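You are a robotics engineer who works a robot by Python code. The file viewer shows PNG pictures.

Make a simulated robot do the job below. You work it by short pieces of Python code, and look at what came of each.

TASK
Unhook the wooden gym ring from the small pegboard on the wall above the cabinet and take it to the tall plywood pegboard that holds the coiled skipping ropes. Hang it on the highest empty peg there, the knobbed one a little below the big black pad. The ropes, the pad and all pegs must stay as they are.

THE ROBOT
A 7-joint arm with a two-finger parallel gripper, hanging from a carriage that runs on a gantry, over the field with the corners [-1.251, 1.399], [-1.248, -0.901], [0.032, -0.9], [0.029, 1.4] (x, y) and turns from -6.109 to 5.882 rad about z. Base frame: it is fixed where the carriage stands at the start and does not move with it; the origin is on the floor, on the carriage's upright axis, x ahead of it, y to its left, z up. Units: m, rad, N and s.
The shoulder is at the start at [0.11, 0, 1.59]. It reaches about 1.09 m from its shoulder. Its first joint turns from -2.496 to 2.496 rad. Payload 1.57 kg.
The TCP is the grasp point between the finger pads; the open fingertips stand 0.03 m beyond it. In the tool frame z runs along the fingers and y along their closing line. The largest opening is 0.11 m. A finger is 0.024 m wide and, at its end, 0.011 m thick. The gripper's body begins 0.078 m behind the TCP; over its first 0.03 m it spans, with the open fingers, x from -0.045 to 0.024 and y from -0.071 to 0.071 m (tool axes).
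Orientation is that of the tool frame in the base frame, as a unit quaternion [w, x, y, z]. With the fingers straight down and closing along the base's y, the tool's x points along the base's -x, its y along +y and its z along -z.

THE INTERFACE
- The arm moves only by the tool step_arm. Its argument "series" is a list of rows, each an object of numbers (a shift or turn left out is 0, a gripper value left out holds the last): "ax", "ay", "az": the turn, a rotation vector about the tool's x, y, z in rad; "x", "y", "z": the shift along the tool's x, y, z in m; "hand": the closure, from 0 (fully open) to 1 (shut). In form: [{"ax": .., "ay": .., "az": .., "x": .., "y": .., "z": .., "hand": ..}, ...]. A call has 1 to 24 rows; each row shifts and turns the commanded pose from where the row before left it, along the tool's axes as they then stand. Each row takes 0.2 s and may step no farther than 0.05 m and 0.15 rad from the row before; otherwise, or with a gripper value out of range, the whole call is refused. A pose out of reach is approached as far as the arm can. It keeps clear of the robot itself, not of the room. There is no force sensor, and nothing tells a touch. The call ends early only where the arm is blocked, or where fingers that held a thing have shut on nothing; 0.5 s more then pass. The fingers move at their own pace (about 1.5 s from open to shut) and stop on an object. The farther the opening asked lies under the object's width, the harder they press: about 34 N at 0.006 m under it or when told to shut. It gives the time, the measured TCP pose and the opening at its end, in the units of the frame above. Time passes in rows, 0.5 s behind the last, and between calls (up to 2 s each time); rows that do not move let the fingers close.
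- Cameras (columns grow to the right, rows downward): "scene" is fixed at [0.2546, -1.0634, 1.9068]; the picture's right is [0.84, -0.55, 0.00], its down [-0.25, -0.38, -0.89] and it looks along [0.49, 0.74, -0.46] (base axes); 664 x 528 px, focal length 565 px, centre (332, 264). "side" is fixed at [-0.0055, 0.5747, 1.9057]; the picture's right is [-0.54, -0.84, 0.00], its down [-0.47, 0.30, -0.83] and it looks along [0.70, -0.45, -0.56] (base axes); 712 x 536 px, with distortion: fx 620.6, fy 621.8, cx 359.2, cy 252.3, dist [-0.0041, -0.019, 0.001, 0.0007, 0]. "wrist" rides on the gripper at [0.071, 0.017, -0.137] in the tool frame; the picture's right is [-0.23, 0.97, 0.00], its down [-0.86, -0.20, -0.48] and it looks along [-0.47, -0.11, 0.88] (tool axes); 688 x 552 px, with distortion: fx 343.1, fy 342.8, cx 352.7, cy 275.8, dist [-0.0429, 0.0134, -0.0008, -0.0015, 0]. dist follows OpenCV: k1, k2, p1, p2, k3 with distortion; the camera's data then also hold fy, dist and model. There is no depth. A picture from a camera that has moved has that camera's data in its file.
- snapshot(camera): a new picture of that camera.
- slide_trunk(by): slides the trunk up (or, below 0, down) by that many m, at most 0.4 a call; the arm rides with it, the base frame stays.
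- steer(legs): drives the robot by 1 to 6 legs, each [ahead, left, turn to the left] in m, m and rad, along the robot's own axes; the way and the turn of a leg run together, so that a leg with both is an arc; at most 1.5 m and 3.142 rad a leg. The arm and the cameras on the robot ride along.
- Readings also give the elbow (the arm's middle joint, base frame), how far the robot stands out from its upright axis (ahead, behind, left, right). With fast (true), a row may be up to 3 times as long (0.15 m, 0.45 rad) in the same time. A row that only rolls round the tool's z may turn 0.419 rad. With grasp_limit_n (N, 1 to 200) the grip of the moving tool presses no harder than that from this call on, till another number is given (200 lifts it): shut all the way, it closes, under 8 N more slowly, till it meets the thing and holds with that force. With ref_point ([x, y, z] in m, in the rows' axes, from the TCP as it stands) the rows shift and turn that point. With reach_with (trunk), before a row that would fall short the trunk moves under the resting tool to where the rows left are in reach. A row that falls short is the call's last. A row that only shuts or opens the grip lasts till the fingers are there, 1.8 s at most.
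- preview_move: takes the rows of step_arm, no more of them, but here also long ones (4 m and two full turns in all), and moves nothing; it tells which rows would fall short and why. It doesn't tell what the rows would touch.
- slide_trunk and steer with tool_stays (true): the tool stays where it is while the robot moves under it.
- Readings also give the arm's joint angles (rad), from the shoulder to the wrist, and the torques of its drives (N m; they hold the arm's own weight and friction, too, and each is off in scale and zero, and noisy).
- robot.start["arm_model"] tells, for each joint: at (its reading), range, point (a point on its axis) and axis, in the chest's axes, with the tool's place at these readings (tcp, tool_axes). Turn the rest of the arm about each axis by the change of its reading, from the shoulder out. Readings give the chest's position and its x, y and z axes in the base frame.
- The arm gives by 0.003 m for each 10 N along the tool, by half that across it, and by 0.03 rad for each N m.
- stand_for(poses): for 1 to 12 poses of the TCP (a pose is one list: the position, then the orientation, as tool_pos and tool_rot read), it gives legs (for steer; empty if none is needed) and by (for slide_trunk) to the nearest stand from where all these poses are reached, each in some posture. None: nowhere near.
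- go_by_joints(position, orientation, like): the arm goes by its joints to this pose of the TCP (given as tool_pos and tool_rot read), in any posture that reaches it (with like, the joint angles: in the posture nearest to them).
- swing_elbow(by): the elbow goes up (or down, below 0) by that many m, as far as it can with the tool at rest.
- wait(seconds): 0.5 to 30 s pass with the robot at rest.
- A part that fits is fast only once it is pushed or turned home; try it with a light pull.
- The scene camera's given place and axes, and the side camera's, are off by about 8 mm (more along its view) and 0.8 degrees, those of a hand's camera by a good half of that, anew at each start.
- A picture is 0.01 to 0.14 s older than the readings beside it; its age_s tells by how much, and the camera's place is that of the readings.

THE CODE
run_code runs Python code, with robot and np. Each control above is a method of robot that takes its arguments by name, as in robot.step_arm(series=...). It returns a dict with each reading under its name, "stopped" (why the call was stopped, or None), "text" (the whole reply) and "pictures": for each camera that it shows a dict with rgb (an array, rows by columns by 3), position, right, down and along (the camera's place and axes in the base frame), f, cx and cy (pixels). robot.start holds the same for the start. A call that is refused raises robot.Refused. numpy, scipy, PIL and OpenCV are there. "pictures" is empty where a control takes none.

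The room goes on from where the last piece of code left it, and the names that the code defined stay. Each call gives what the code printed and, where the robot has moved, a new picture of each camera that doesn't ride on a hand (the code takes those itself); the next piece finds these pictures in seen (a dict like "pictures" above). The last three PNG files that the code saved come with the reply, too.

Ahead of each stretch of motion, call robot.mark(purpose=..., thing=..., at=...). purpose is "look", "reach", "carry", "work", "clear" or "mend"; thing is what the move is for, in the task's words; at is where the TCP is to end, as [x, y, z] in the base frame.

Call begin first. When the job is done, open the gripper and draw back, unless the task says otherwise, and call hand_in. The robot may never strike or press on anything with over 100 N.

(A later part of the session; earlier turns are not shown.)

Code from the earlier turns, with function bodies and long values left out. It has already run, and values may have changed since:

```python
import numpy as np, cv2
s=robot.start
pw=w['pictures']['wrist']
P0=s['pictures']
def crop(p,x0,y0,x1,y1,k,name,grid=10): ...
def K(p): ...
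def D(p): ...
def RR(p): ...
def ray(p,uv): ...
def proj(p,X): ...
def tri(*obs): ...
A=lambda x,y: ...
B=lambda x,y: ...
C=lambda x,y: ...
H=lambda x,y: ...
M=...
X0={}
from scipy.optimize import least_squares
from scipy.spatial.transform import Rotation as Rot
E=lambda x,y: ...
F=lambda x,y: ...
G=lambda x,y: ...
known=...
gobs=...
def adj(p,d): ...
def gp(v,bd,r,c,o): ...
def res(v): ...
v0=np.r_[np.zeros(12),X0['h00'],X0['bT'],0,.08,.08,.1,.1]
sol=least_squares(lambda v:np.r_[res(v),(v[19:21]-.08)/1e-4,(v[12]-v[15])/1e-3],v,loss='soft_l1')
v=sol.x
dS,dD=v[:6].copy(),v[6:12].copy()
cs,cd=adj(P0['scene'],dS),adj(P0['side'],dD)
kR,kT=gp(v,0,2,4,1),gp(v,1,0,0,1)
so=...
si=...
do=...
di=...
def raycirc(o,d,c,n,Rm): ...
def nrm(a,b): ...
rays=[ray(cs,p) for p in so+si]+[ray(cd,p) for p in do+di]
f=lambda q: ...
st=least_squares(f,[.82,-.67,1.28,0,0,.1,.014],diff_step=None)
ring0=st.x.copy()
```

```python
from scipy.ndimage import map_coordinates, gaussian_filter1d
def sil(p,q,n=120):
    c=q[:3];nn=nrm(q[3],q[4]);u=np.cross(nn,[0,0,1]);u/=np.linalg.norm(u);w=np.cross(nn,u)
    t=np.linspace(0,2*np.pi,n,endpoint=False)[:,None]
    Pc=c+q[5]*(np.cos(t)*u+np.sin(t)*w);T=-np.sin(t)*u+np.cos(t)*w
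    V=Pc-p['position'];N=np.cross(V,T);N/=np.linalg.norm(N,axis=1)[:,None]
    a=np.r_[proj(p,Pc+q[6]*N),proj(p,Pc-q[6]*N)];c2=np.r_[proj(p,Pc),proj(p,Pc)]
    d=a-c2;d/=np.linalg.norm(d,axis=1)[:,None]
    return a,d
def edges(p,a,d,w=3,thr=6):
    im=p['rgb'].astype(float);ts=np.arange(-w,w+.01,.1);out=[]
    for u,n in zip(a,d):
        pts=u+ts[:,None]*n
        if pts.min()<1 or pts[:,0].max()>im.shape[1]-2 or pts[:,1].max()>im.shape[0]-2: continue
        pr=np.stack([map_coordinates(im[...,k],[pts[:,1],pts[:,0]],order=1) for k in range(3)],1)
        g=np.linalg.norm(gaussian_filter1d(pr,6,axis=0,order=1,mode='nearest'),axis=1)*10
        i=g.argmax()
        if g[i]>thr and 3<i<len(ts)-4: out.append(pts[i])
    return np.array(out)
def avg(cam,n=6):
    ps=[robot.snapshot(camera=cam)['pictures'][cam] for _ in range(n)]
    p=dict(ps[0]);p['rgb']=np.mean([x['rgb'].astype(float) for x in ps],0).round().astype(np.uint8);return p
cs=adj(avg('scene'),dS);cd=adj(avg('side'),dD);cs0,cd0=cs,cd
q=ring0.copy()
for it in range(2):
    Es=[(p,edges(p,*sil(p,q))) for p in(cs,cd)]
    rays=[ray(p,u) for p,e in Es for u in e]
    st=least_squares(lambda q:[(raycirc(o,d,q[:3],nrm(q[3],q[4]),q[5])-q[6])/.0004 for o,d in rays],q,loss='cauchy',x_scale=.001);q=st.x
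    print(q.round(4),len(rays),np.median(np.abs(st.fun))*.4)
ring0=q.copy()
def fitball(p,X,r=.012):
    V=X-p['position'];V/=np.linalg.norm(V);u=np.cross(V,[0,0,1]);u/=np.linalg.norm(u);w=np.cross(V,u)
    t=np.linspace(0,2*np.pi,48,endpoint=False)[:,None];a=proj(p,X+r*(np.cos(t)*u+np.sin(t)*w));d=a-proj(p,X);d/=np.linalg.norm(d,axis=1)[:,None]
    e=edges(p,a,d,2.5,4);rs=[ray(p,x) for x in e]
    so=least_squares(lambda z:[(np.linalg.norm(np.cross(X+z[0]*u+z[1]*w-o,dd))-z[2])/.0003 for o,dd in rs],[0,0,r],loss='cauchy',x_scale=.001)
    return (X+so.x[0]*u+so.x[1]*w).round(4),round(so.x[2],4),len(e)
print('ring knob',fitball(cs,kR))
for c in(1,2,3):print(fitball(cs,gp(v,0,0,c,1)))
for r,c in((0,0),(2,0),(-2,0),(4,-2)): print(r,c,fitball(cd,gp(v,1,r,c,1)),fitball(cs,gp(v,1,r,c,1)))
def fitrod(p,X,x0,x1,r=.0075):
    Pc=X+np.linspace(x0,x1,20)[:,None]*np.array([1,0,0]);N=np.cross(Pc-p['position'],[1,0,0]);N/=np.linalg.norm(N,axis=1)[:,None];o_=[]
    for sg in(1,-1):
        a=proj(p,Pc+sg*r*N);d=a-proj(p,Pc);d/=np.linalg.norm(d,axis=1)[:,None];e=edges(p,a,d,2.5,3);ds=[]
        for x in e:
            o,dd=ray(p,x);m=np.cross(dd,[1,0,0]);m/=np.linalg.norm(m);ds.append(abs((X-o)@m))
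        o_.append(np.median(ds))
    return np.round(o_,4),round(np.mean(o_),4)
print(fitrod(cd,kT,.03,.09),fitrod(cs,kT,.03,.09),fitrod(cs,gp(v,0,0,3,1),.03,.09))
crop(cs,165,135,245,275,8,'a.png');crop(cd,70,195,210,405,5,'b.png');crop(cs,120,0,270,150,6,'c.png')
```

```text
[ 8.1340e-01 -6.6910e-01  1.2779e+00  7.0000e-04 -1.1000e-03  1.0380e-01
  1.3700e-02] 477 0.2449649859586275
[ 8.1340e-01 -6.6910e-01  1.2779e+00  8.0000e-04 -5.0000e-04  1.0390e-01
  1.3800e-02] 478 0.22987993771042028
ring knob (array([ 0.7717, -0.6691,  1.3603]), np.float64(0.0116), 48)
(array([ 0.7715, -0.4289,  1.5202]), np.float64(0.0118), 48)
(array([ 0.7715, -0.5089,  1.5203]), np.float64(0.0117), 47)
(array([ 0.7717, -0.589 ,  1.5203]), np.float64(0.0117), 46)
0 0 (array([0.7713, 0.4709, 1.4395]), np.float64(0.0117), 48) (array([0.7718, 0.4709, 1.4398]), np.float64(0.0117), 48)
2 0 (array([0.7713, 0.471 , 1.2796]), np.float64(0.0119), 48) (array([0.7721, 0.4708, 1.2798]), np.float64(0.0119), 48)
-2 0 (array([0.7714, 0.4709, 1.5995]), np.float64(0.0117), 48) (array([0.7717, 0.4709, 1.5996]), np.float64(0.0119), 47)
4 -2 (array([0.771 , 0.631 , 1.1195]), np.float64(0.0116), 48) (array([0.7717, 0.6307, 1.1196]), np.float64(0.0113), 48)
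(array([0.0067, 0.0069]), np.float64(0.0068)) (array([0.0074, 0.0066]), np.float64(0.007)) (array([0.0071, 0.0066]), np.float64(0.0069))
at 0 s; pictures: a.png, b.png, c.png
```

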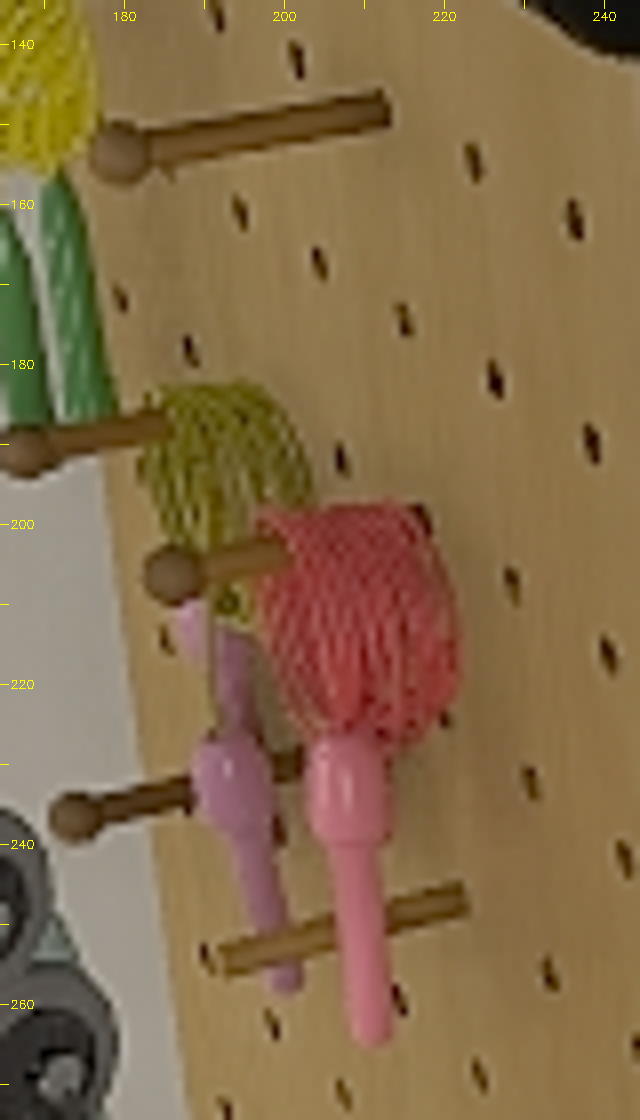

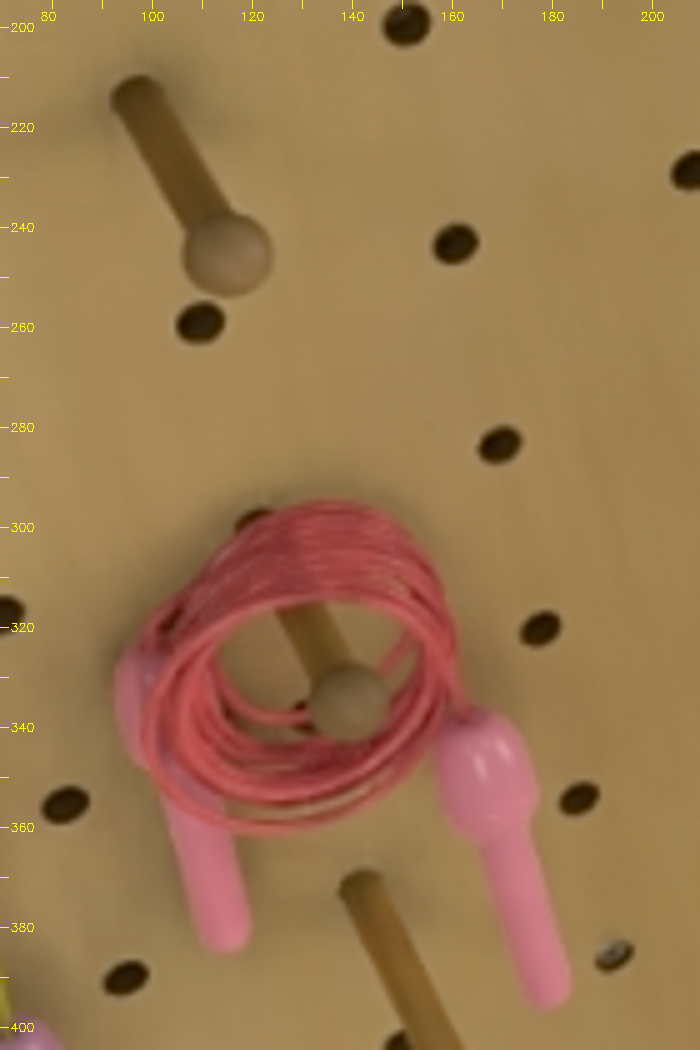

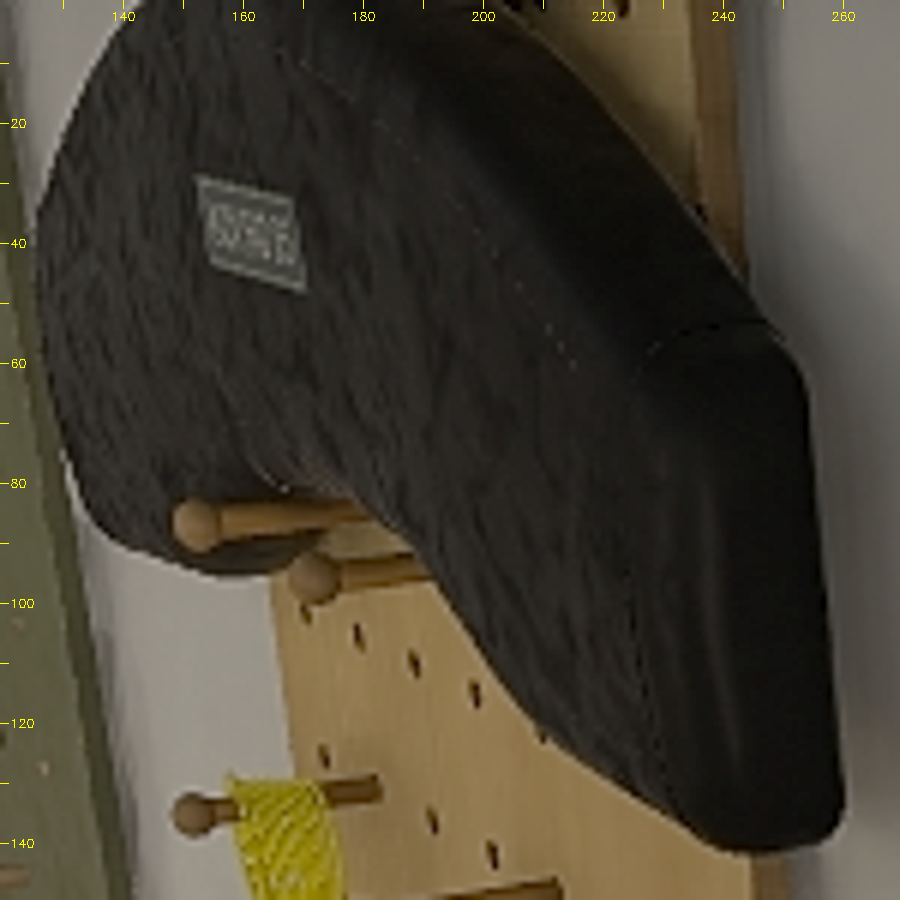

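```python
def Q(R): x=Rot.from_matrix(R).as_quat();return [float(x[3]),*map(float,x[:3])]
def Rq(q): return Rot.from_quat([*q[1:],q[0]]).as_matrix()
Ry=lambda a:Rot.from_rotvec([0,a,0]).as_matrix()
Rx=lambda a:Rot.from_rotvec([a,0,0]).as_matrix()
Rz=lambda a:Rot.from_rotvec([0,0,a]).as_matrix()
Rlev=np.array([[0,0,-1],[0,1,0],[1,0,0]],float).T   # camera below
for pit in(0,15,30,45):
  for sy in(-1,1):
    R=Ry(np.radians(pit))@Rlev;R2=Ry(np.radians(pit+14))@Rlev
    y=-.669+sy*.104
    a=robot.stand_for(poses=[[.813,y,1.278,*Q(R)],[.68,y,1.30,*Q(R)],[.813,y,1.31,*Q(R)]])
    y=.471+sy*.104
    b=robot.stand_for(poses=[[.79,y,1.357,*Q(R)],[.68,y,1.38,*Q(R2)],[.77,y,1.38,*Q(R2)],[.66,y,1.37,*Q(R)]])
    print(pit,sy,a['text'],'|',b['text'])
def onz(p,uv,z):
    o,d=ray(p,uv);return (o+d*(z-o[2])/d[2]).round(3)
def onx(p,uv,x):
    o,d=ray(p,uv);return (o+d*(x-o[0])/d[0]).round(3)
print('cab back edge',onx(cs,H(650,932),.89),onx(cd,H(1300,470),.89))
print('cab floor corners',onz(pw,(232,236),0),onz(pw,(185,122),0))
```

```text
0 -1 legs: [[0.0278, -0.3004, 0.0]]
by: -0.1 | legs: []
by: 0.0
0 1 legs: [[0.0276, -0.1504, 0.0]]
by: 0.0 | legs: [[0.0274, 0.0746, 0.0]]
by: 0.0
15 -1 legs: [[0.0278, -0.3004, 0.0]]
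by: -0.1 | legs: []
by: 0.0
15 1 legs: [[0.0275, -0.0754, 0.0]]
by: -0.1 | legs: [[0.0274, 0.0746, 0.0]]
by: 0.0
30 -1 legs: [[0.0278, -0.3004, 0.0]]
by: -0.1 | legs: []
by: 0.0
30 1 legs: [[0.0275, -0.0754, 0.0]]
by: -0.1 | legs: [[0.0274, 0.0746, 0.0]]
by: 0.0
45 -1 legs: [[0.0, -0.375, 0.0]]
by: 0.0 | legs: []
by: 0.0
45 1 legs: [[0.0276, -0.1504, 0.0]]
by: 0.0 | legs: [[0.0273, 0.1496, 0.0]]
by: 0.0
cab back edge [ 0.89  -0.087  0.644] [ 0.89  -1.071  0.857]
cab floor corners [ 0.883 -0.257  0.   ] [ 0.498 -0.254  0.   ]
at 0 s; pictures: scene, side
```

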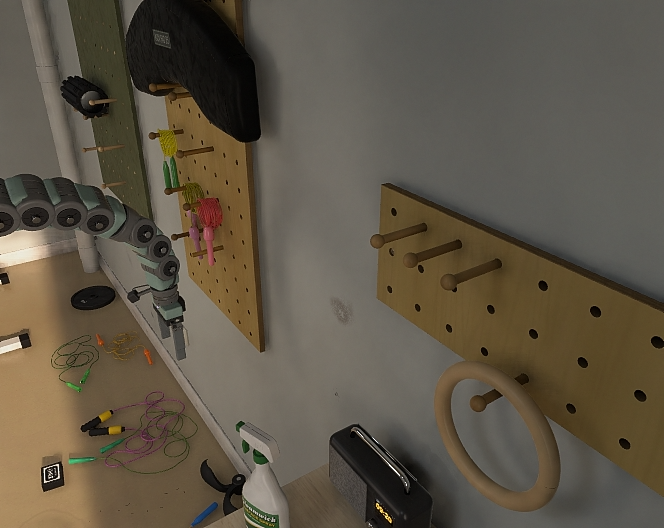

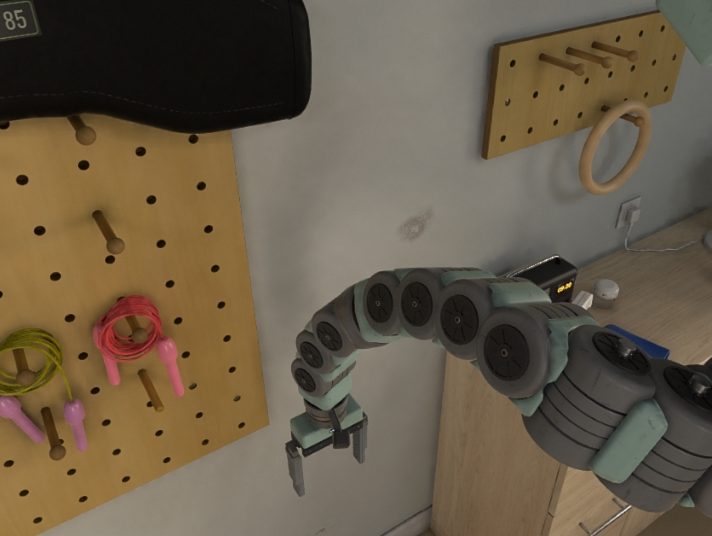

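```python
am=s['arm_model']
def fk(q,L,full=False):
    a1,l2,a2,l3,a3,l4,a4,a5,l6,a6,a7=L
    p=np.array([.11,0,.085]);R=Rz(-q[0]);pts=[p.copy()];mp=[p.copy()];ax=[-R[:,2]]
    def adv(l):
        nonlocal p
        p=p-R[:,2]*l;pts.append(p.copy())
    for a,l,n,axis,qq in((a1,l2,3,[0,-1,0],q[1]),(a2,l3,2,[-1,0,0],q[2]),(a3,l4,4,[0,-1,0],q[3]),(a4,0,1,[0,0,-1],q[4]),(a5,l6,3,[0,-1,0],q[5]),(a6,0,1,[0,0,-1],q[6])):
        g=[];ax.append(R@axis*n);dR=Rot.from_rotvec(np.array(axis)*qq).as_matrix()
        for i in range(n):
            adv(a if i==0 else l);g.append(p.copy());R=R@dR
        mp.append(np.mean(g,0))
    adv(a7);Rt=R@np.diag([-1,1,-1])
    return (p,Rt,np.array(pts),np.array(mp),np.array(ax)) if full else (p,Rt)
L0=np.array([.067,.14,.12,.11,.1,.07,.05,.05,.05,.04,.173])
so=least_squares(lambda L:np.r_[(fk(am['at'],L,1)[3]-am['point']).ravel()/.001,(fk(am['at'],L)[0]-am['tcp'])/.001,(L-L0)/.03],L0);L=so.x
print(L.round(3),so.fun.round(1));o=fk(am['at'],L,1);print(o[4].round(3),o[1].round(3))
lo,hi=np.array(am['range']).T
def ik(p,R,q0):
    so=least_squares(lambda q:np.r_[(fk(q,L)[0]-p)/.001,Rot.from_matrix(fk(q,L)[1].T@R).as_rotvec()/.005,(q-q0)*[1,3,2,4,1,3,1]*.5],np.clip(q0,lo+1e-3,hi-1e-3),bounds=(lo,hi));return so.x,np.linalg.norm(so.fun[:6])
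pv=robot.preview_move(series=[dict(x=0,y=-.2,z=-.3,ay=-np.pi/2)]);print(pv)
```

```text
[0.071 0.108 0.014 0.068 0.173 0.026 0.059 0.048 0.102 0.001 0.173] [  0.    0.    0.   -8.  -22.3  16.  -18.5   2.9 -60.3 -30.6  -2.    9.5
  -0.3   1.4   0.2 -15.5  -3.6  34.6  21.    8.2  -0.   20.9   8.2   0.
   0.1  -1.1  -3.5  -1.4   2.4  -1.5   0.3  -0.1   1.7  -1.3  -0. ]
[[-0.    -0.    -1.   ]
 [ 2.824 -1.013  0.   ]
 [ 0.248  0.692 -1.86 ]
 [-0.028 -3.748 -1.398]
 [ 0.729  0.234 -0.643]
 [ 0.919 -2.856  0.   ]
 [ 0.    -0.    -1.   ]] [[-1.    -0.001  0.   ]
 [-0.001  1.    -0.   ]
 [-0.    -0.    -1.   ]]
{'stopped': None, 'text': 'would fall short: row 1 (row 1: joint 2, 3 at its end (1 is at the shoulder); short by 0.36 m and 1.571 rad; the last pose is in reach with the trunk moved by 0.1 m; with reach_with the robot looks for a place from which the rows are in reach)', 'would fall short': 'row 1 (row 1: joint 2, 3 at its end (1 is at the shoulder); short by 0.36 m and 1.571 rad; the last pose is in reach with the trunk moved by 0.1 m; with reach_with the robot looks for a place from which the rows are in reach)', 'pictures': {}}
at 0 s; pictures: scene, side
```

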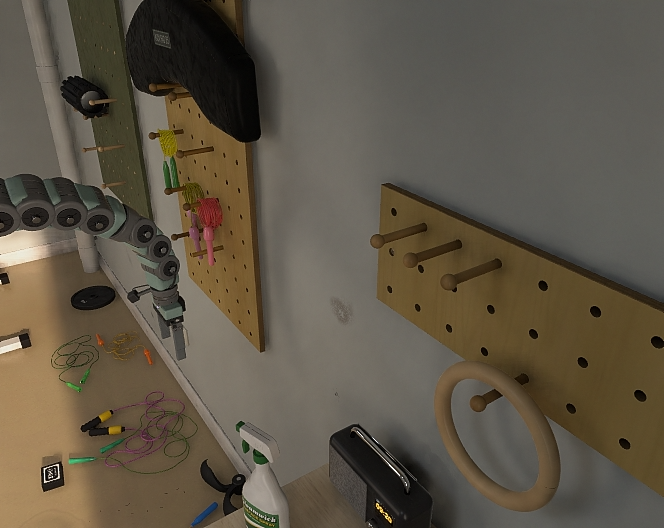

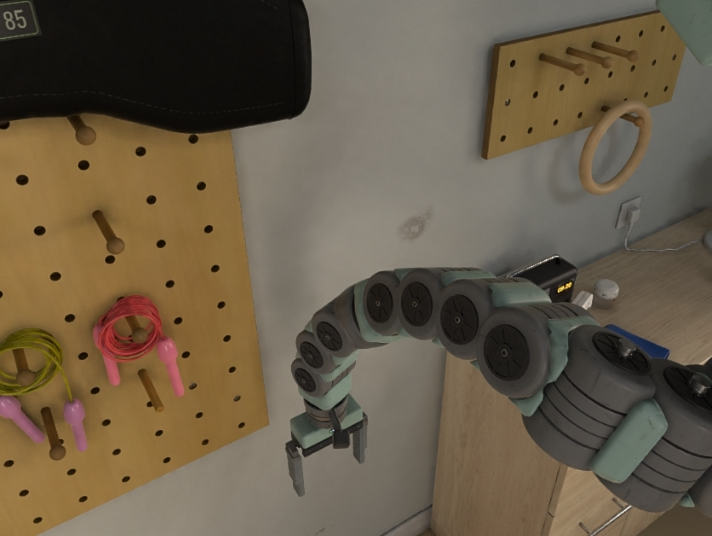

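```python
def fk(q,L,full=False):
    a1,l2,a2,l3,a3,l4,a4,a5,l6,a6,a7=L
    p=np.array([.11,0,.085]);R=Rz(-q[0]);pts=[p.copy()];mp=[p.copy()];ax=[-R[:,2]]
    for a,l,n,axis,qq in((a1,l2,3,[0,-1,0],q[1]),(a2,l3,2,[-1,0,0],q[2]),(a3,l4,4,[0,-1,0],q[3]),(a4,0,1,[0,0,-1],q[4]),(a5,l6,3,[0,-1,0],q[5]),(a6,0,1,[0,0,-1],q[6])):
        ax.append(R@axis*n);dR=Rot.from_rotvec(np.array(axis)*qq).as_matrix()
        for i in range(n):
            p=p-R[:,2]*(a if i==0 else l);pts.append(p);R=R@dR
        mp.append(p)
    p=p-R[:,2]*a7;pts.append(p);Rt=R@np.diag([-1,1,-1])
    return (p,Rt,np.array(pts),np.array(mp),np.array(ax)) if full else (p,Rt)
L0=np.array([.085,.065,.065,.065,.065,.065,.065,.065,.06,.06,.173])
so=least_squares(lambda L:np.r_[(fk(am['at'],L,1)[3]-am['point']).ravel()/.001,(fk(am['at'],L)[0]-am['tcp'])/.001,(L-L0)/.03],L0);L=so.x
print(L.round(4),L.sum(),so.fun.round(1))
np.set_printoptions(suppress=True,linewidth=170)
for cx in(0.0,-.1,-.2):
  for dz in(0,.12):
    for x,z,pit in((.68,1.30,0),(.813,1.278,0),(.68,1.38,14),(.79,1.357,0)):
        q,e=ik(np.array([x-cx,0,z-1.5053-dz]),Ry(np.radians(pit))@Rlev,np.array([0,.25,0,.2,0,0,0.]));print(cx,dz,x,z,q.round(2),round(e,1),(fk(q,L,1)[2][:,2].min()+1.5053+dz).round(2))
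```

```text
[0.085  0.0651 0.0652 0.0651 0.0653 0.0651 0.0651 0.0594 0.065  0.06
 0.173 ] 0.8333801619657333 [ 0.   0.   0.  -0.   0.  -0.  -0.   0.   0.  -0.  -0.  -0.  -0.   0.
 -0.   0.  -0.   0.   0.  -0.   0.  -0.1 -0.  -0.  -0.   0.   0.   0.
  0.   0.   0.  -0.2  0.2  0.   0. ]
0.0 0 0.68 1.3 [-0.   -0.   -0.    0.65 -0.   -0.33 -0.  ] 2.1 1.11
0.0 0 0.813 1.278 [-0.    0.11  0.    0.5   0.   -0.25  0.  ] 0.0 1.13
0.0 0 0.68 1.38 [ 0.19  0.24  0.63  0.65  1.16 -0.44  0.84] 46.9 1.28
0.0 0 0.79 1.357 [ 0.    0.13 -0.    0.56 -0.   -0.35 -0.  ] 0.0 1.15
0.0 0.12 0.68 1.3 [ 0.   -0.05 -0.    0.56  0.   -0.18 -0.  ] 0.0 1.2
0.0 0.12 0.813 1.278 [ 0.    0.08 -0.    0.41  0.   -0.11 -0.  ] 0.0 1.22
0.0 0.12 0.68 1.38 [ 0.    0.02  0.    0.65  0.   -0.42  0.  ] 15.0 1.23
0.0 0.12 0.79 1.357 [-0.    0.07  0.    0.5  -0.   -0.21  0.  ] 0.0 1.23
-0.1 0 0.68 1.3 [ 0.    0.09 -0.    0.55 -0.   -0.29 -0.  ] 0.0 1.13
-0.1 0 0.813 1.278 [-0.    0.21  0.    0.37  0.   -0.17  0.  ] 0.0 1.17
-0.1 0 0.68 1.38 [-0.    0.19  0.    0.59  0.   -0.54  0.  ] 0.0 1.19
-0.1 0 0.79 1.357 [-0.    0.22  0.    0.43  0.   -0.27  0.  ] 0.0 1.19
-0.1 0.12 0.68 1.3 [ 0.    0.05 -0.    0.47  0.   -0.15 -0.  ] 0.0 1.22
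-0.1 0.12 0.813 1.278 [-0.    0.19  0.    0.28 -0.   -0.04  0.  ] 0.0 1.26
-0.1 0.12 0.68 1.38 [ 0.    0.11 -0.    0.56 -0.   -0.41 -0.  ] 0.0 1.26
-0.1 0.12 0.79 1.357 [-0.    0.17  0.    0.37 -0.   -0.15  0.  ] 0.0 1.27
-0.2 0 0.68 1.3 [-0.    0.18  0.    0.42  0.   -0.22  0.  ] 0.0 1.16
-0.2 0 0.813 1.278 [-0.    0.34  0.    0.18  0.   -0.05 -0.  ] 0.0 1.25
-0.2 0 0.68 1.38 [ 0.    0.26 -0.    0.46 -0.   -0.44 -0.  ] 0.0 1.23
-0.2 0 0.79 1.357 [-0.    0.32  0.    0.27  0.   -0.16  0.  ] 0.0 1.25
-0.2 0.12 0.68 1.3 [ 0.    0.15 -0.    0.35  0.   -0.09 -0.  ] 0.0 1.25
-0.2 0.12 0.813 1.278 [ 0.    0.41 -0.   -0.05  0.    0.18 -0.  ] 1.5 1.28
-0.2 0.12 0.68 1.38 [-0.    0.2   0.    0.43  0.   -0.33  0.  ] 0.0 1.3
-0.2 0.12 0.79 1.357 [-0.    0.3   0.    0.2   0.   -0.04 -0.  ] 0.0 1.33
at 0 s; pictures: none, as the robot has not moved
```

```python
q0=np.array(am['at'])
for cx,cy,x in((0,0,.68),(-.2,-.773,.66)):
    q1,e=ik(np.array([x-cx,0,1.278-1.5053]),Rlev,np.array([0,.25,0,.2,0,0,0.]));print(q1.round(3))
    a=fk(q0,L)[0];b=fk(q1,L)[0]
    for t in np.linspace(0,1,11):
        p,R,pts,_,_=fk(q0+(q1-q0)*t,L,1);print(round(t,1),(p+[cx,cy,1.5053]).round(3),R[:,2].round(2),np.linalg.norm(np.cross(p-a,(b-a)/np.linalg.norm(b-a))).round(3))
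crop(cd,490,230,712,536,4,'a.png');crop(cs,180,400,450,528,4,'b.png')
for uv in((610,327),(668,352),(640,400),(712,355)):print(onz(cd,uv,.86))
```

```text
[ 0.    -0.017  0.     0.636  0.    -0.307  0.   ]
0.0 [0.608 0.249 1.001] [ 0. -0. -1.] 0.0
0.1 [0.747 0.132 1.04 ] [ 0.26 -0.17 -0.95] 0.131
0.2 [0.846 0.05  1.099] [ 0.47 -0.31 -0.83] 0.211
0.3 [0.909 0.011 1.151] [ 0.63 -0.38 -0.68] 0.256
0.4 [0.942 0.007 1.181] [ 0.76 -0.36 -0.54] 0.278
0.5 [0.946 0.026 1.188] [ 0.85 -0.29 -0.44] 0.28
0.6 [0.924 0.05  1.181] [ 0.91 -0.18 -0.37] 0.261
0.7 [0.88  0.069 1.178] [ 0.95 -0.07 -0.31] 0.22
0.8 [0.822 0.071 1.191] [ 0.97  0.02 -0.23] 0.161
0.9 [0.756 0.049 1.225] [ 0.99  0.05 -0.13] 0.088
1.0 [0.68  0.    1.278] [ 1. -0.  0.] 0.0
[-0.     0.154  0.     0.439  0.    -0.216  0.   ]
0.0 [ 0.408 -0.524  1.001] [ 0. -0. -1.] 0.0
0.1 [ 0.534 -0.614  1.035] [ 0.23 -0.12 -0.96] 0.072
0.2 [ 0.63  -0.685  1.083] [ 0.43 -0.22 -0.87] 0.111
0.3 [ 0.7   -0.73   1.131] [ 0.59 -0.29 -0.75] 0.129
0.4 [ 0.747 -0.751  1.167] [ 0.72 -0.3  -0.63] 0.139
0.5 [ 0.773 -0.753  1.19 ] [ 0.81 -0.26 -0.52] 0.144
0.6 [ 0.779 -0.744  1.201] [ 0.89 -0.19 -0.42] 0.145
0.7 [ 0.769 -0.734  1.208] [ 0.94 -0.11 -0.33] 0.135
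0.8 [ 0.744 -0.73   1.219] [ 0.97 -0.04 -0.24] 0.11
0.9 [ 0.707 -0.741  1.242] [ 0.99  0.01 -0.13] 0.066
1.0 [ 0.66  -0.773  1.278] [1. 0. 0.] 0.0
[ 0.667 -0.605  0.86 ]
[ 0.531 -0.647  0.86 ]
[ 0.47  -0.461  0.86 ]
[ 0.466 -0.726  0.86 ]
at 0 s; pictures: a.png, b.png
```

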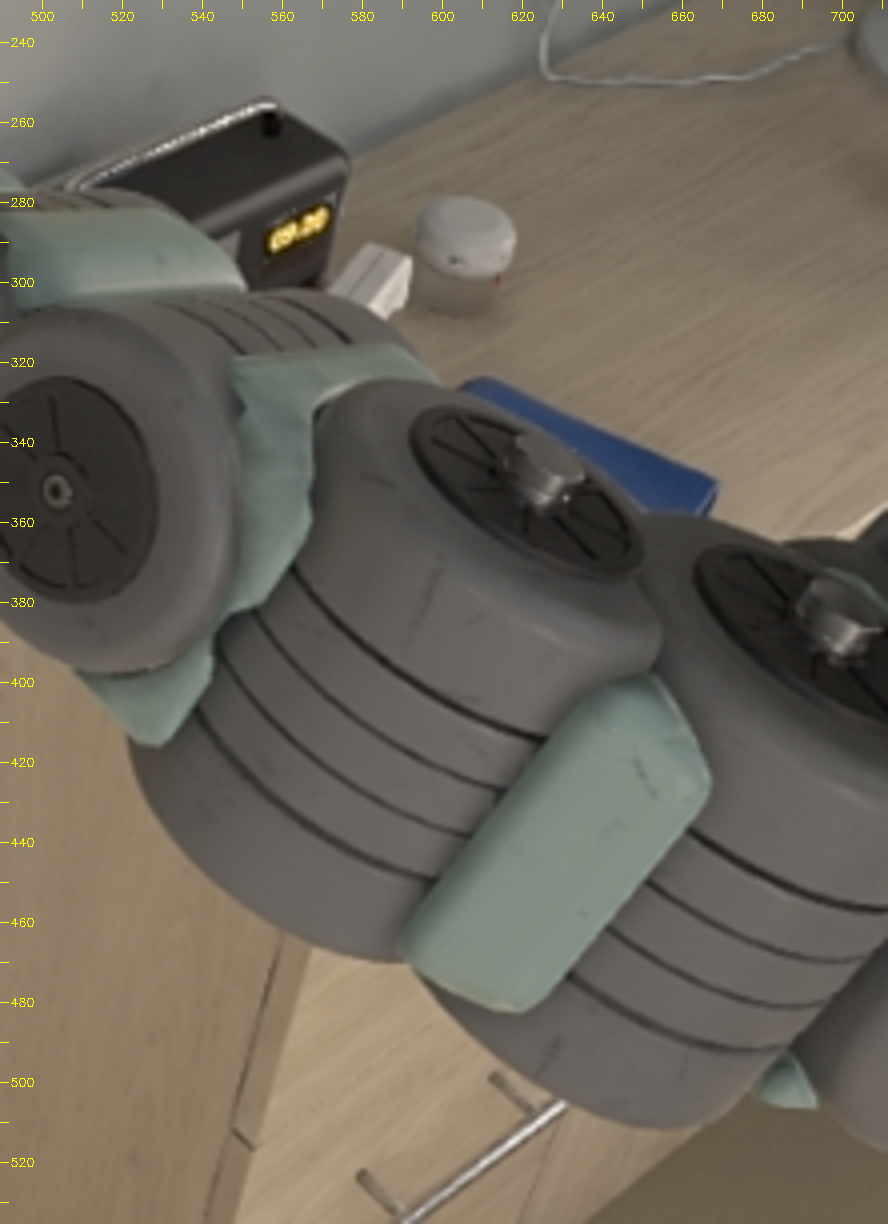

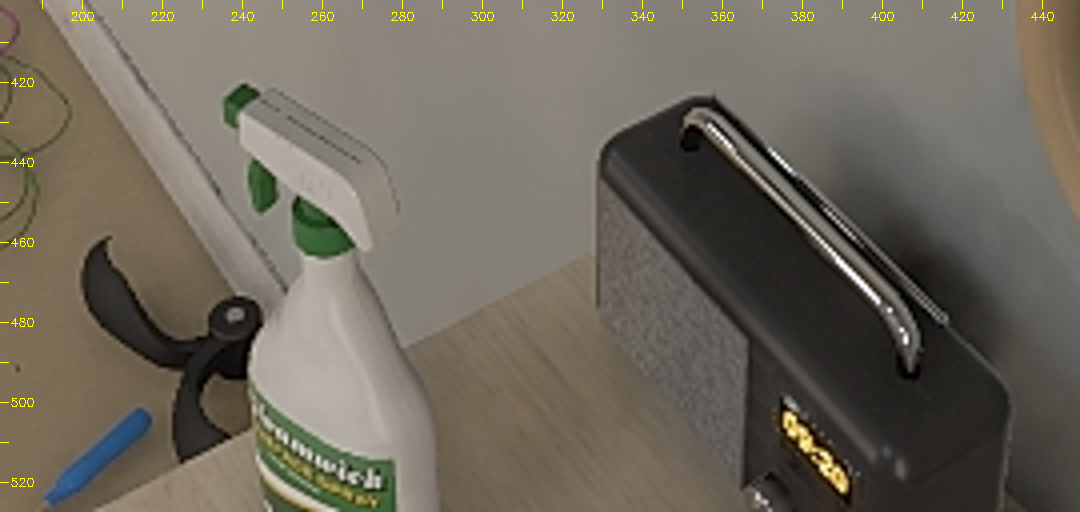

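```python
robot.mark(purpose='reach',thing='wooden gym ring',at=[0.81,-0.773,1.278])
r=robot.steer(legs=[[-.2,-.08,0]]);print(r['text'])
c=np.array(r['chest position'])
tp=np.array([.64,c[1],1.32])
q1,e=ik(tp-c,Rlev,np.array([0,.25,0,.2,0,0,0.]));print(q1,e)
qa=np.array(r['joint angles'])
mx=max((fk(qa+(q1-qa)*t,L)[0]+c)[0] for t in np.linspace(0,1,21));print('max x',mx)
if r['stopped'] is None and mx<.80:
    r=robot.go_by_joints(position=tp.tolist(),orientation=Q(Rlev),like=q1.tolist());print(r['text'])
```

```text
clock: 1.8
tool_pos: [0.405, 0.1685, 1.0]
tool_rot: [0.0, 0.0, 1.0, -0.001]
gripper_width: 0.1102
joint angles: [-1.227, 0.649, 0.628, -0.22, -0.475, -0.291, 0.311]
joint torques: [-0.61, 11.6, -4.58, 3.21, 0.11, 0.03, -0.08]
elbow: [0.2641, 0.1196, 1.4298]
trunk travel left (down, up): [-0.443, 0.152]
robot x, y, heading: [-0.2057, -0.0869, 0.002]
stands out: [0.668, 0.14, 0.32, 0.1]
chest position: [-0.2016, -0.08, 1.5051]
chest axes: [[1.0, 0.0, 0.0], [0.0, 1.0, 0.0], [0.0, 0.0, 1.0]]
[-0.00000155  0.15399067  0.0000025   0.4821947   0.00000094 -0.27331358  0.00000384] 0.0035783355164883458
max x 0.773918203665538
Traceback (most recent call last):
  File "code11", line 10, in <module>
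    r=robot.go_by_joints(position=tp.tolist(),orientation=Q(Rlev),like=q1.tolist());print(r['text'])
Refused: it found no way there; nothing moved
at 2 s; pictures: scene, side
```

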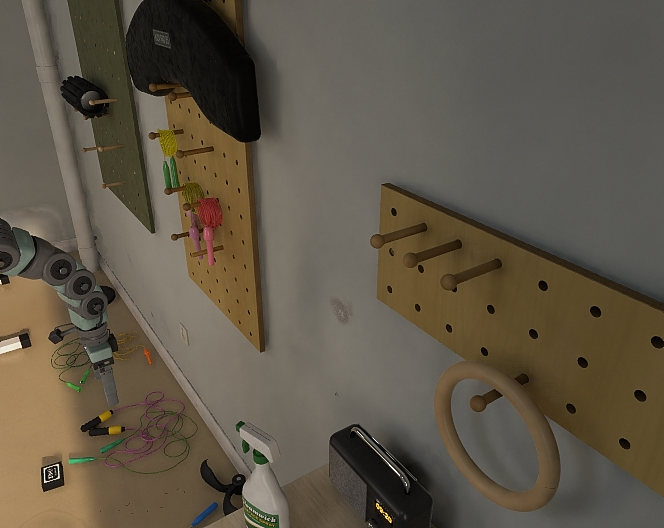

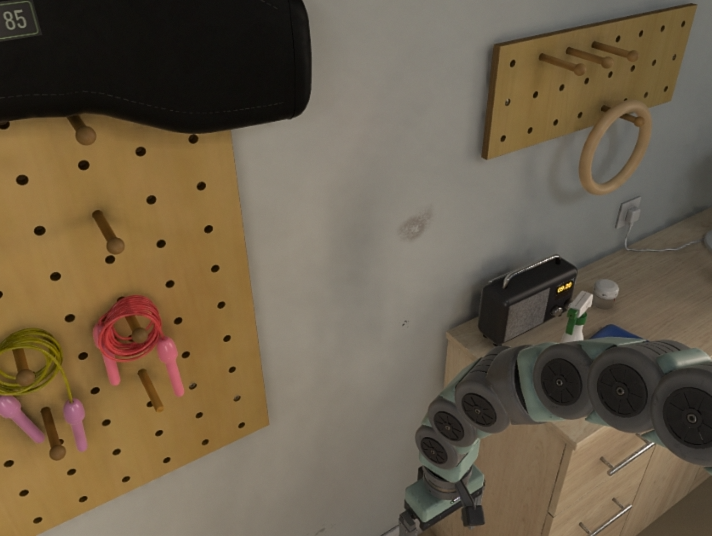

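```python
def pose(r): return np.array(r['tool_pos']),Rq(r['tool_rot'])
def rows_from(p,R,poses,hands=None):
    out=[]
    for i,(p2,R2) in enumerate(poses):
        d=R.T@(p2-p);a=Rot.from_matrix(R.T@R2).as_rotvec()
        row=dict(zip(('x','y','z','ax','ay','az'),map(float,np.r_[d,a])))
        if hands is not None and hands[i] is not None: row['hand']=float(hands[i])
        out.append(row);p,R=p2,R2
    return out
def line(p,R,p2,R2,n,ease=False):
    a=Rot.from_matrix(R.T@R2).as_rotvec();ts=np.arange(1,n+1)/n
    if ease: ts=.5*ts+.5*(3*ts**2-2*ts**3)
    return [(p+(np.array(p2)-p)*t,R@Rot.from_rotvec(a*t).as_matrix()) for t in ts]
def mxs(rows): return max(np.linalg.norm([x[k] for k in 'xyz']) for x in rows),max(np.linalg.norm([x['a'+k] for k in 'xyz']) for x in rows)
p,R=pose(r)
ps1=line(p,R,tp,Rlev,14);rows1=rows_from(p,R,ps1);print(mxs(rows1),robot.preview_move(series=rows1)['text'])
q=qa
for a,b in ps1:
    q,e=ik(a-c,b,q);print(q.round(2),round(e,1))
ts=np.linspace(0,1,21)[1:]**1.3
ps2=[(fk(qa+(q1-qa)*t,L)[0]+c,fk(qa+(q1-qa)*t,L)[1]) for t in ts];rows2=rows_from(p,R,ps2);print(mxs(rows2),robot.preview_move(series=rows2)['text'])
print(np.array([a for a,b in ps2]).round(3))
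sd=adj(seen['side'],dD)
print('nozzle',tri((cs,(239.5,425)),(sd,(571,307))))
```

```text
(np.float64(0.03345551798543065), np.float64(0.11219980905670711)) would fall short: row 1, 2, 3, 4, 5, 6, 7, 8, 9, 10, 12 (row 1: joint 2, 3 at its end (1 is at the shoulder); short by 0.031 m and 0.105 rad; another posture of the arm reaches the last pose; with reach_with the robot looks for a place from which the rows are in reach)
[-1.24  0.65  0.63 -0.2  -0.49 -0.3   0.31] 19.3
[-1.25  0.65  0.63 -0.18 -0.53 -0.31  0.31] 36.7
[-1.25  0.65  0.63 -0.16 -0.56 -0.32  0.31] 52.9
[-1.26  0.65  0.63 -0.14 -0.6  -0.32  0.32] 68.0
[-1.26  0.65  0.63 -0.13 -0.64 -0.32  0.33] 81.9
[-1.26  0.65  0.63 -0.11 -0.68 -0.32  0.35] 94.7
[-1.25  0.65  0.63 -0.1  -0.73 -0.31  0.38] 106.3
[-1.25  0.65  0.63 -0.09 -0.79 -0.29  0.44] 116.8
[-1.25  0.65  0.63 -0.1  -0.92 -0.26  0.56] 125.9
[-1.13  0.65  0.63 -0.3  -2.69 -0.34  2.46] 131.3
[-1.08  0.65  0.63 -0.3  -2.83 -0.36  2.57] 128.0
[-1.06  0.65  0.63 -0.3  -2.86 -0.39  2.62] 123.5
[-1.06  0.65  0.63 -0.27 -2.86 -0.38  2.63] 120.2
[-1.15  0.49  0.63 -0.17 -2.86 -0.33  3.  ] 109.2
(np.float64(0.05664790422794202), np.float64(0.11190409385610116)) would fall short: row 17, 18, 19, 20 (row 17: joint 2, 3 at its end (1 is at the shoulder); short by 0.025 m and 0.087 rad; another posture of the arm reaches the last pose; with reach_with the robot looks for a place from which the rows are in reach)
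[[ 0.434  0.149  1.006]
 [ 0.473  0.121  1.016]
 [ 0.516  0.09   1.031]
 [ 0.559  0.058  1.05 ]
 [ 0.6    0.027  1.072]
 [ 0.638 -0.     1.097]
 [ 0.672 -0.024  1.122]
 [ 0.702 -0.041  1.147]
 [ 0.727 -0.053  1.17 ]
 [ 0.747 -0.06   1.189]
 [ 0.762 -0.061  1.205]
 [ 0.771 -0.058  1.217]
 [ 0.774 -0.052  1.226]
 [ 0.772 -0.045  1.233]
 [ 0.763 -0.038  1.239]
 [ 0.749 -0.034  1.247]
 [ 0.729 -0.034  1.258]
 [ 0.705 -0.041  1.274]
 [ 0.675 -0.056  1.294]
 [ 0.64  -0.08   1.32 ]]
nozzle (array([ 0.57042474, -0.28525136,  1.12836125]), [0.0044, 0.0044])
at 2 s; pictures: scene, side
```

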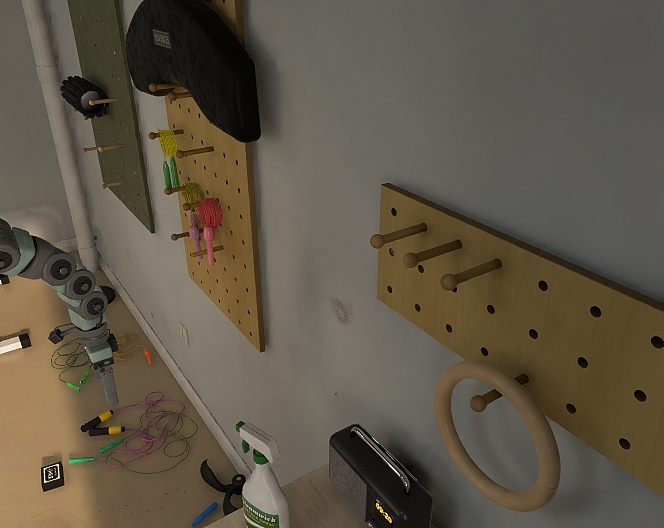

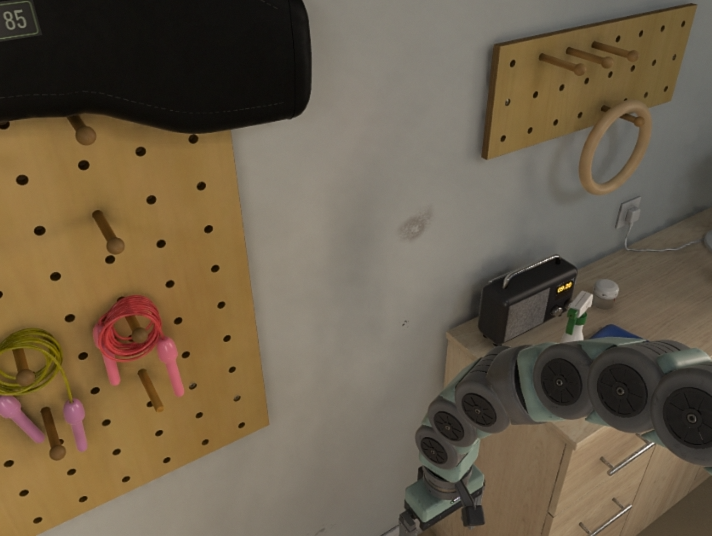

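```python
def dev(qa,q1):
    a=fk(qa,L)[0];b=fk(q1,L)[0];u=(b-a)/np.linalg.norm(b-a);Ps=np.array([fk(qa+(q1-qa)*t,L)[0] for t in np.linspace(0,1,41)])
    return np.linalg.norm(np.cross(Ps-a,u),axis=1).max().round(3),(Ps[:,0].max()+c[0]).round(3)
print(dev(qa,q1))
tp=np.array([.68,c[1],1.285])
q1,e=ik(tp-c,Rlev,np.array([0,.25,0,.2,0,0,0.]));print(q1.round(3),e,dev(qa,q1))
try:
    r=robot.go_by_joints(position=tp.tolist(),orientation=Q(Rlev),like=q1.tolist());print(r['text'])
except robot.Refused as ex: print('refused',ex)
```

```text
(np.float64(0.167), np.float64(0.774))
[-0.     0.178  0.     0.414  0.    -0.206  0.   ] 0.002905505816275706 (np.float64(0.134), np.float64(0.783))
refused it found no way there; nothing moved
at 2 s; pictures: scene, side
```

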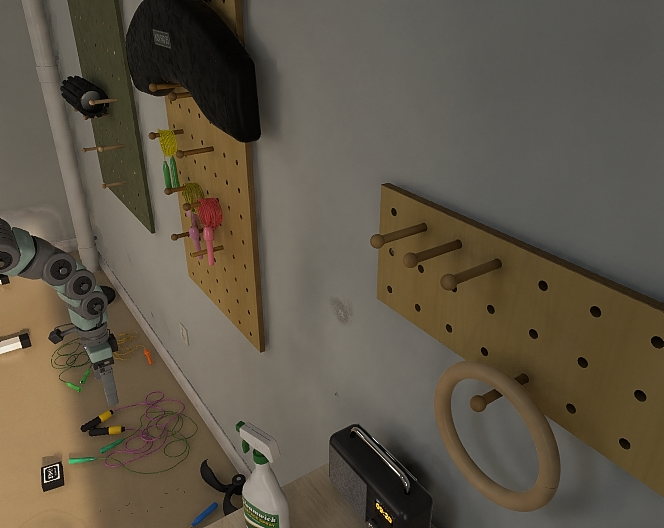

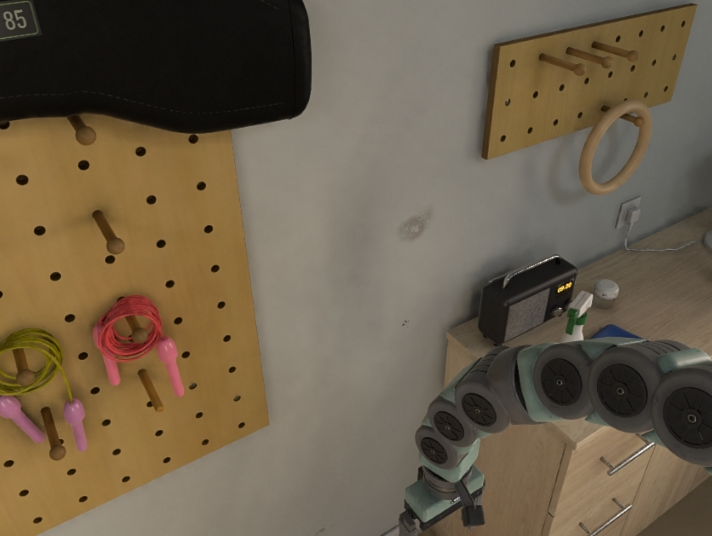

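```python
def resample(ps,n):
    d=np.r_[0,np.cumsum([max(np.linalg.norm(b[0]-a[0])/.05,Rot.from_matrix(a[1].T@b[1]).magnitude()/.15) for a,b in zip(ps,ps[1:])])]
    return [ps[min(np.searchsorted(d,t),len(ps)-1)] for t in np.linspace(0,d[-1],n+1)[1:]],d[-1]
def jpath(qa,qm,q1,n):
    ps=[]
    for t in np.linspace(0,1,300):
        a,b=fk((1-t)**2*qa+2*t*(1-t)*qm+t*t*q1,L);ps.append((a+c,b))
    return resample(ps,n)
R14=Ry(np.radians(12))@Rlev
for dq in([0]*7,[0,-.1,0,0,0,0,0],[0,-.2,0,0,0,0,0],[0,-.3,0,0,0,0,0],[0,-.2,0,.1,0,0,0],[0,-.3,0,.2,0,0,0],[.3,-.2,-.2,0,0,0,0],[.4,-.3,-.3,.1,0,0,0]):
    ps,ln=jpath(qa,(qa+q1)/2+dq,q1,21)
    ex=[(np.array([.81,c[1],1.278]),Rlev),(np.array([.69,c[1],1.38]),R14),(np.array([.79,c[1],1.357]),Rlev)]
    Pp=np.array([a for a,b in ps])
    print(dq,round(ln,1),Pp.min(0).round(2),Pp.max(0).round(2),robot.preview_move(series=rows_from(p,R,ps+ex))['text'][:150])
```

```text
[0, 0, 0, 0, 0, 0, 0] 14.9 [ 0.44 -0.08  1.01] [0.78 0.15 1.28] would fall short: row 19, 20, 21, 22, 23, 24 (row 19: joint 2, 3 at its end (1 is at the shoulder); short by 0.021 m and 0.07 rad; another posture of 
[0, -0.1, 0, 0, 0, 0, 0] 15.3 [ 0.43 -0.09  1.  ] [0.75 0.14 1.28] would fall short: row 19, 20, 21, 22, 23, 24 (row 19: joint 2, 3, 4 at its end (1 is at the shoulder); short by 0.038 m and 0.105 rad; another posture
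[0, -0.2, 0, 0, 0, 0, 0] 16.6 [ 0.43 -0.12  0.99] [0.7  0.14 1.28] would fall short: row 18, 19, 20, 21, 22, 23, 24 (row 18: joint 2, 3, 4 at its end (1 is at the shoulder); short by 0.029 m and 0.07 rad; another post
[0, -0.3, 0, 0, 0, 0, 0] 18.7 [ 0.43 -0.17  0.91] [0.69 0.13 1.28] would fall short: row 17, 18, 19, 20, 21, 22, 23, 24 (row 17: joint 3, 4 at its end (1 is at the shoulder); short by 0.007 m and 0.017 rad; another po
[0, -0.2, 0, 0.1, 0, 0, 0] 15.9 [ 0.44 -0.09  1.  ] [0.73 0.14 1.28] would fall short: row 18, 19, 20, 21, 22, 23, 24 (row 18: joint 2, 3, 4 at its end (1 is at the shoulder); short by 0.019 m and 0.052 rad; another pos
[0, -0.3, 0, 0.2, 0, 0, 0] 16.7 [ 0.43 -0.1   1.  ] [0.72 0.14 1.28] would fall short: row 17, 18, 19, 20, 21, 22, 23, 24 (row 17: joint 3, 4 at its end (1 is at the shoulder); short by 0.011 m and 0.035 rad; another po
[0.3, -0.2, -0.2, 0, 0, 0, 0] 16.6 [ 0.43 -0.1   0.95] [0.7  0.14 1.28] would fall short: row 18, 19, 20, 21, 22, 23, 24 (row 18: joint 3, 4 at its end (1 is at the shoulder); short by 0.026 m and 0.052 rad; another postur
[0.4, -0.3, -0.3, 0.1, 0, 0, 0] 17.3 [ 0.44 -0.08  0.92] [0.68 0.13 1.28] would fall short: row 17, 18, 19, 20, 21, 22, 23, 24 (row 17: joint 3, 4 at its end (1 is at the shoulder); short by 0.026 m and 0.052 rad; another po
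at 2 s; pictures: scene, side
```

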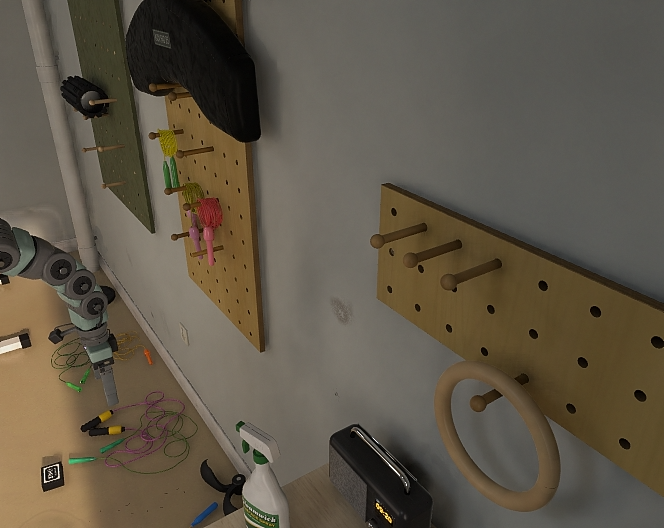

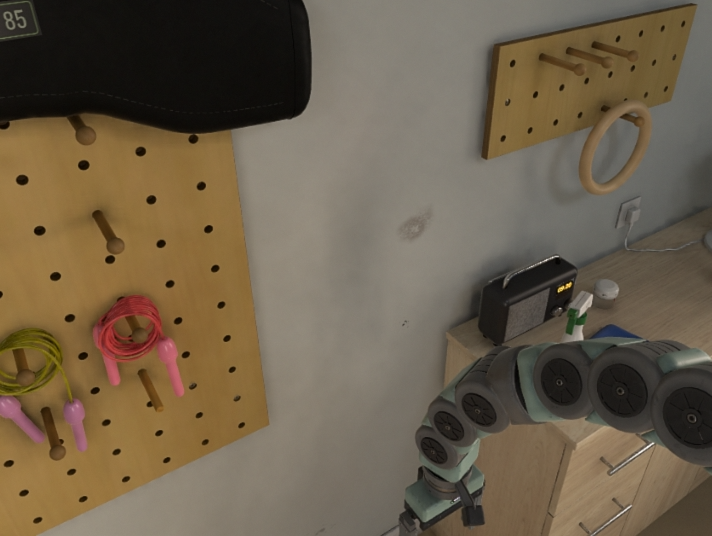

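```python
ps,ln=jpath(qa,(qa+q1)/2+[0,-.1,0,0,0,0,0],q1,18)
ps=ps[:7];print(ps[-1][0],ps[-1][1][:,2])
rows=rows_from(p,R,ps,[.3]*7);print(mxs(rows),robot.preview_move(series=rows)['text'])
r=robot.step_arm(series=rows);print(r['text'])
c=np.array(r['chest position']);qb=np.array(r['joint angles'])
d_,mx=dev(qb,q1);print(d_,mx)
Pp=np.array([fk(qb+(q1-qb)*t,L)[0]+c for t in np.linspace(0,1,11)]);print(Pp.round(3))
if mx<.80 and Pp[:,1].min()>-.16 and r['stopped'] is None:
    try:
        r=robot.go_by_joints(position=tp.tolist(),orientation=Q(Rlev),like=q1.tolist());print(r['text'])
    except robot.Refused as ex: print('refused',ex)
```

```text
[ 0.6213783  -0.03232308  1.04750624] [ 0.41536061 -0.30367843 -0.8574701 ]
(np.float64(0.04515515284823506), np.float64(0.09027723239414497)) every row is in reach
clock: 3.8
tool_pos: [0.6219, -0.0318, 1.05]
tool_rot: [0.218, 0.027, 0.964, -0.15]
gripper_width: 0.077
joint angles: [-0.935, 0.515, 0.48, -0.082, -0.38, -0.271, 0.244]
joint torques: [-0.76, 14.25, -1.62, 4.15, -0.47, -0.18, -0.03]
elbow: [0.3158, 0.0618, 1.3724]
joints allow a turn about the tool's z of: [2.793, -3.84]
trunk travel left (down, up): [-0.443, 0.152]
robot x, y, heading: [-0.2062, -0.0871, 0.002]
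stands out: [0.853, 0.14, 0.221, 0.106]
chest position: [-0.202, -0.0802, 1.5051]
chest axes: [[1.0, 0.0001, 0.0001], [-0.0001, 1.0, -0.0001], [-0.0001, 0.0001, 1.0]]
0.118 0.773
[[ 0.623 -0.032  1.05 ]
 [ 0.677 -0.058  1.084]
 [ 0.719 -0.072  1.114]
 [ 0.748 -0.074  1.137]
 [ 0.765 -0.069  1.155]
 [ 0.772 -0.06   1.169]
 [ 0.77  -0.051  1.182]
 [ 0.758 -0.045  1.199]
 [ 0.739 -0.045  1.221]
 [ 0.713 -0.056  1.249]
 [ 0.68  -0.08   1.285]]
refused it found no way there; nothing moved
at 4 s; pictures: scene, side
```

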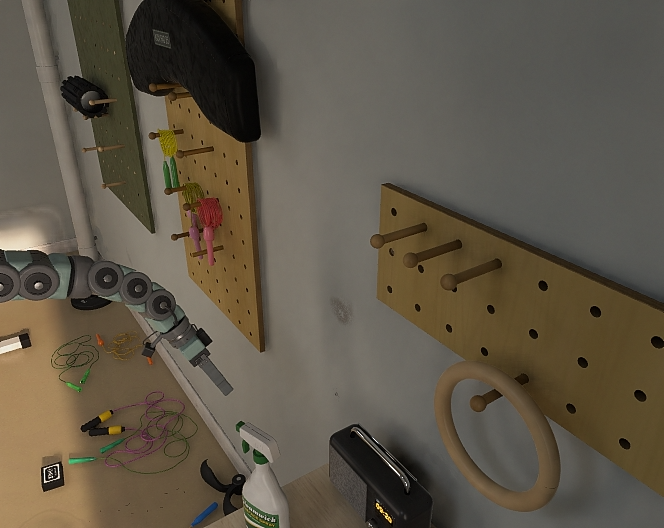

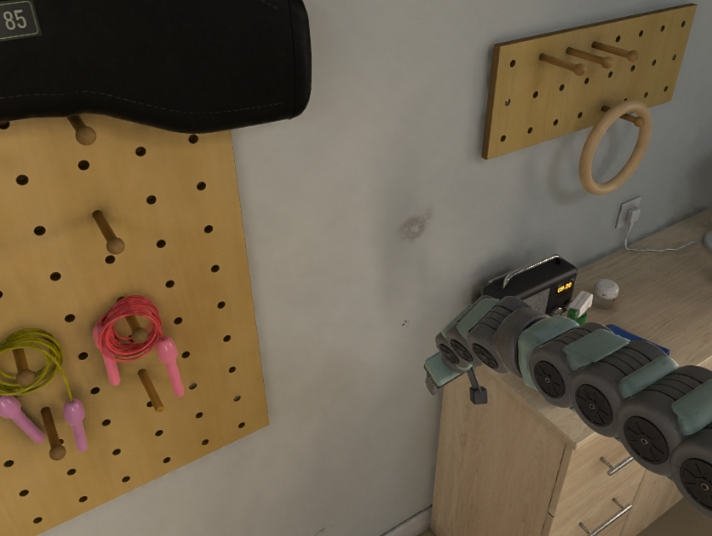

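```python
p,R=pose(r);qa=qb
for dq in([0]*7,[0,-.1,0,0,0,0,0],[0,-.2,0,.1,0,0,0],[.3,-.1,-.2,0,0,0,0],[.4,0,-.3,-.05,0,0,0],[.5,-.1,-.4,-.1,0,0,0],[.6,-.1,-.5,-.15,0,0.1,0]):
    ps,ln=jpath(qa,(qa+q1)/2+dq,q1,21)
    Pp=np.array([a for a,b in ps])
    print(dq,round(ln,1),Pp.min(0).round(2),Pp.max(0).round(2),robot.preview_move(series=rows_from(p,R,ps+ex))['text'][:130])
q=qa.copy()
for j4 in np.arange(-.05,.35,.04):
    so=least_squares(lambda z:np.r_[(fk(z,L)[0]-(p-c))/.001,Rot.from_matrix(fk(z,L)[1].T@R).as_rotvec()/.005,(z[3]-j4)/.01],q);q=so.x
    print(q.round(2),round(so.cost,2),(fk(q,L,1)[3][3]+c).round(3))
```

```text
Traceback (most recent call last):
  File "code16", line 6, in <module>
    print(dq,round(ln,1),Pp.min(0).round(2),Pp.max(0).round(2),robot.preview_move(series=rows_from(p,R,ps+ex))['text'][:130])
                                                                                                          ^^
NameError: name 'ex' is not defined
at 4 s; pictures: none, as the robot has not moved
```

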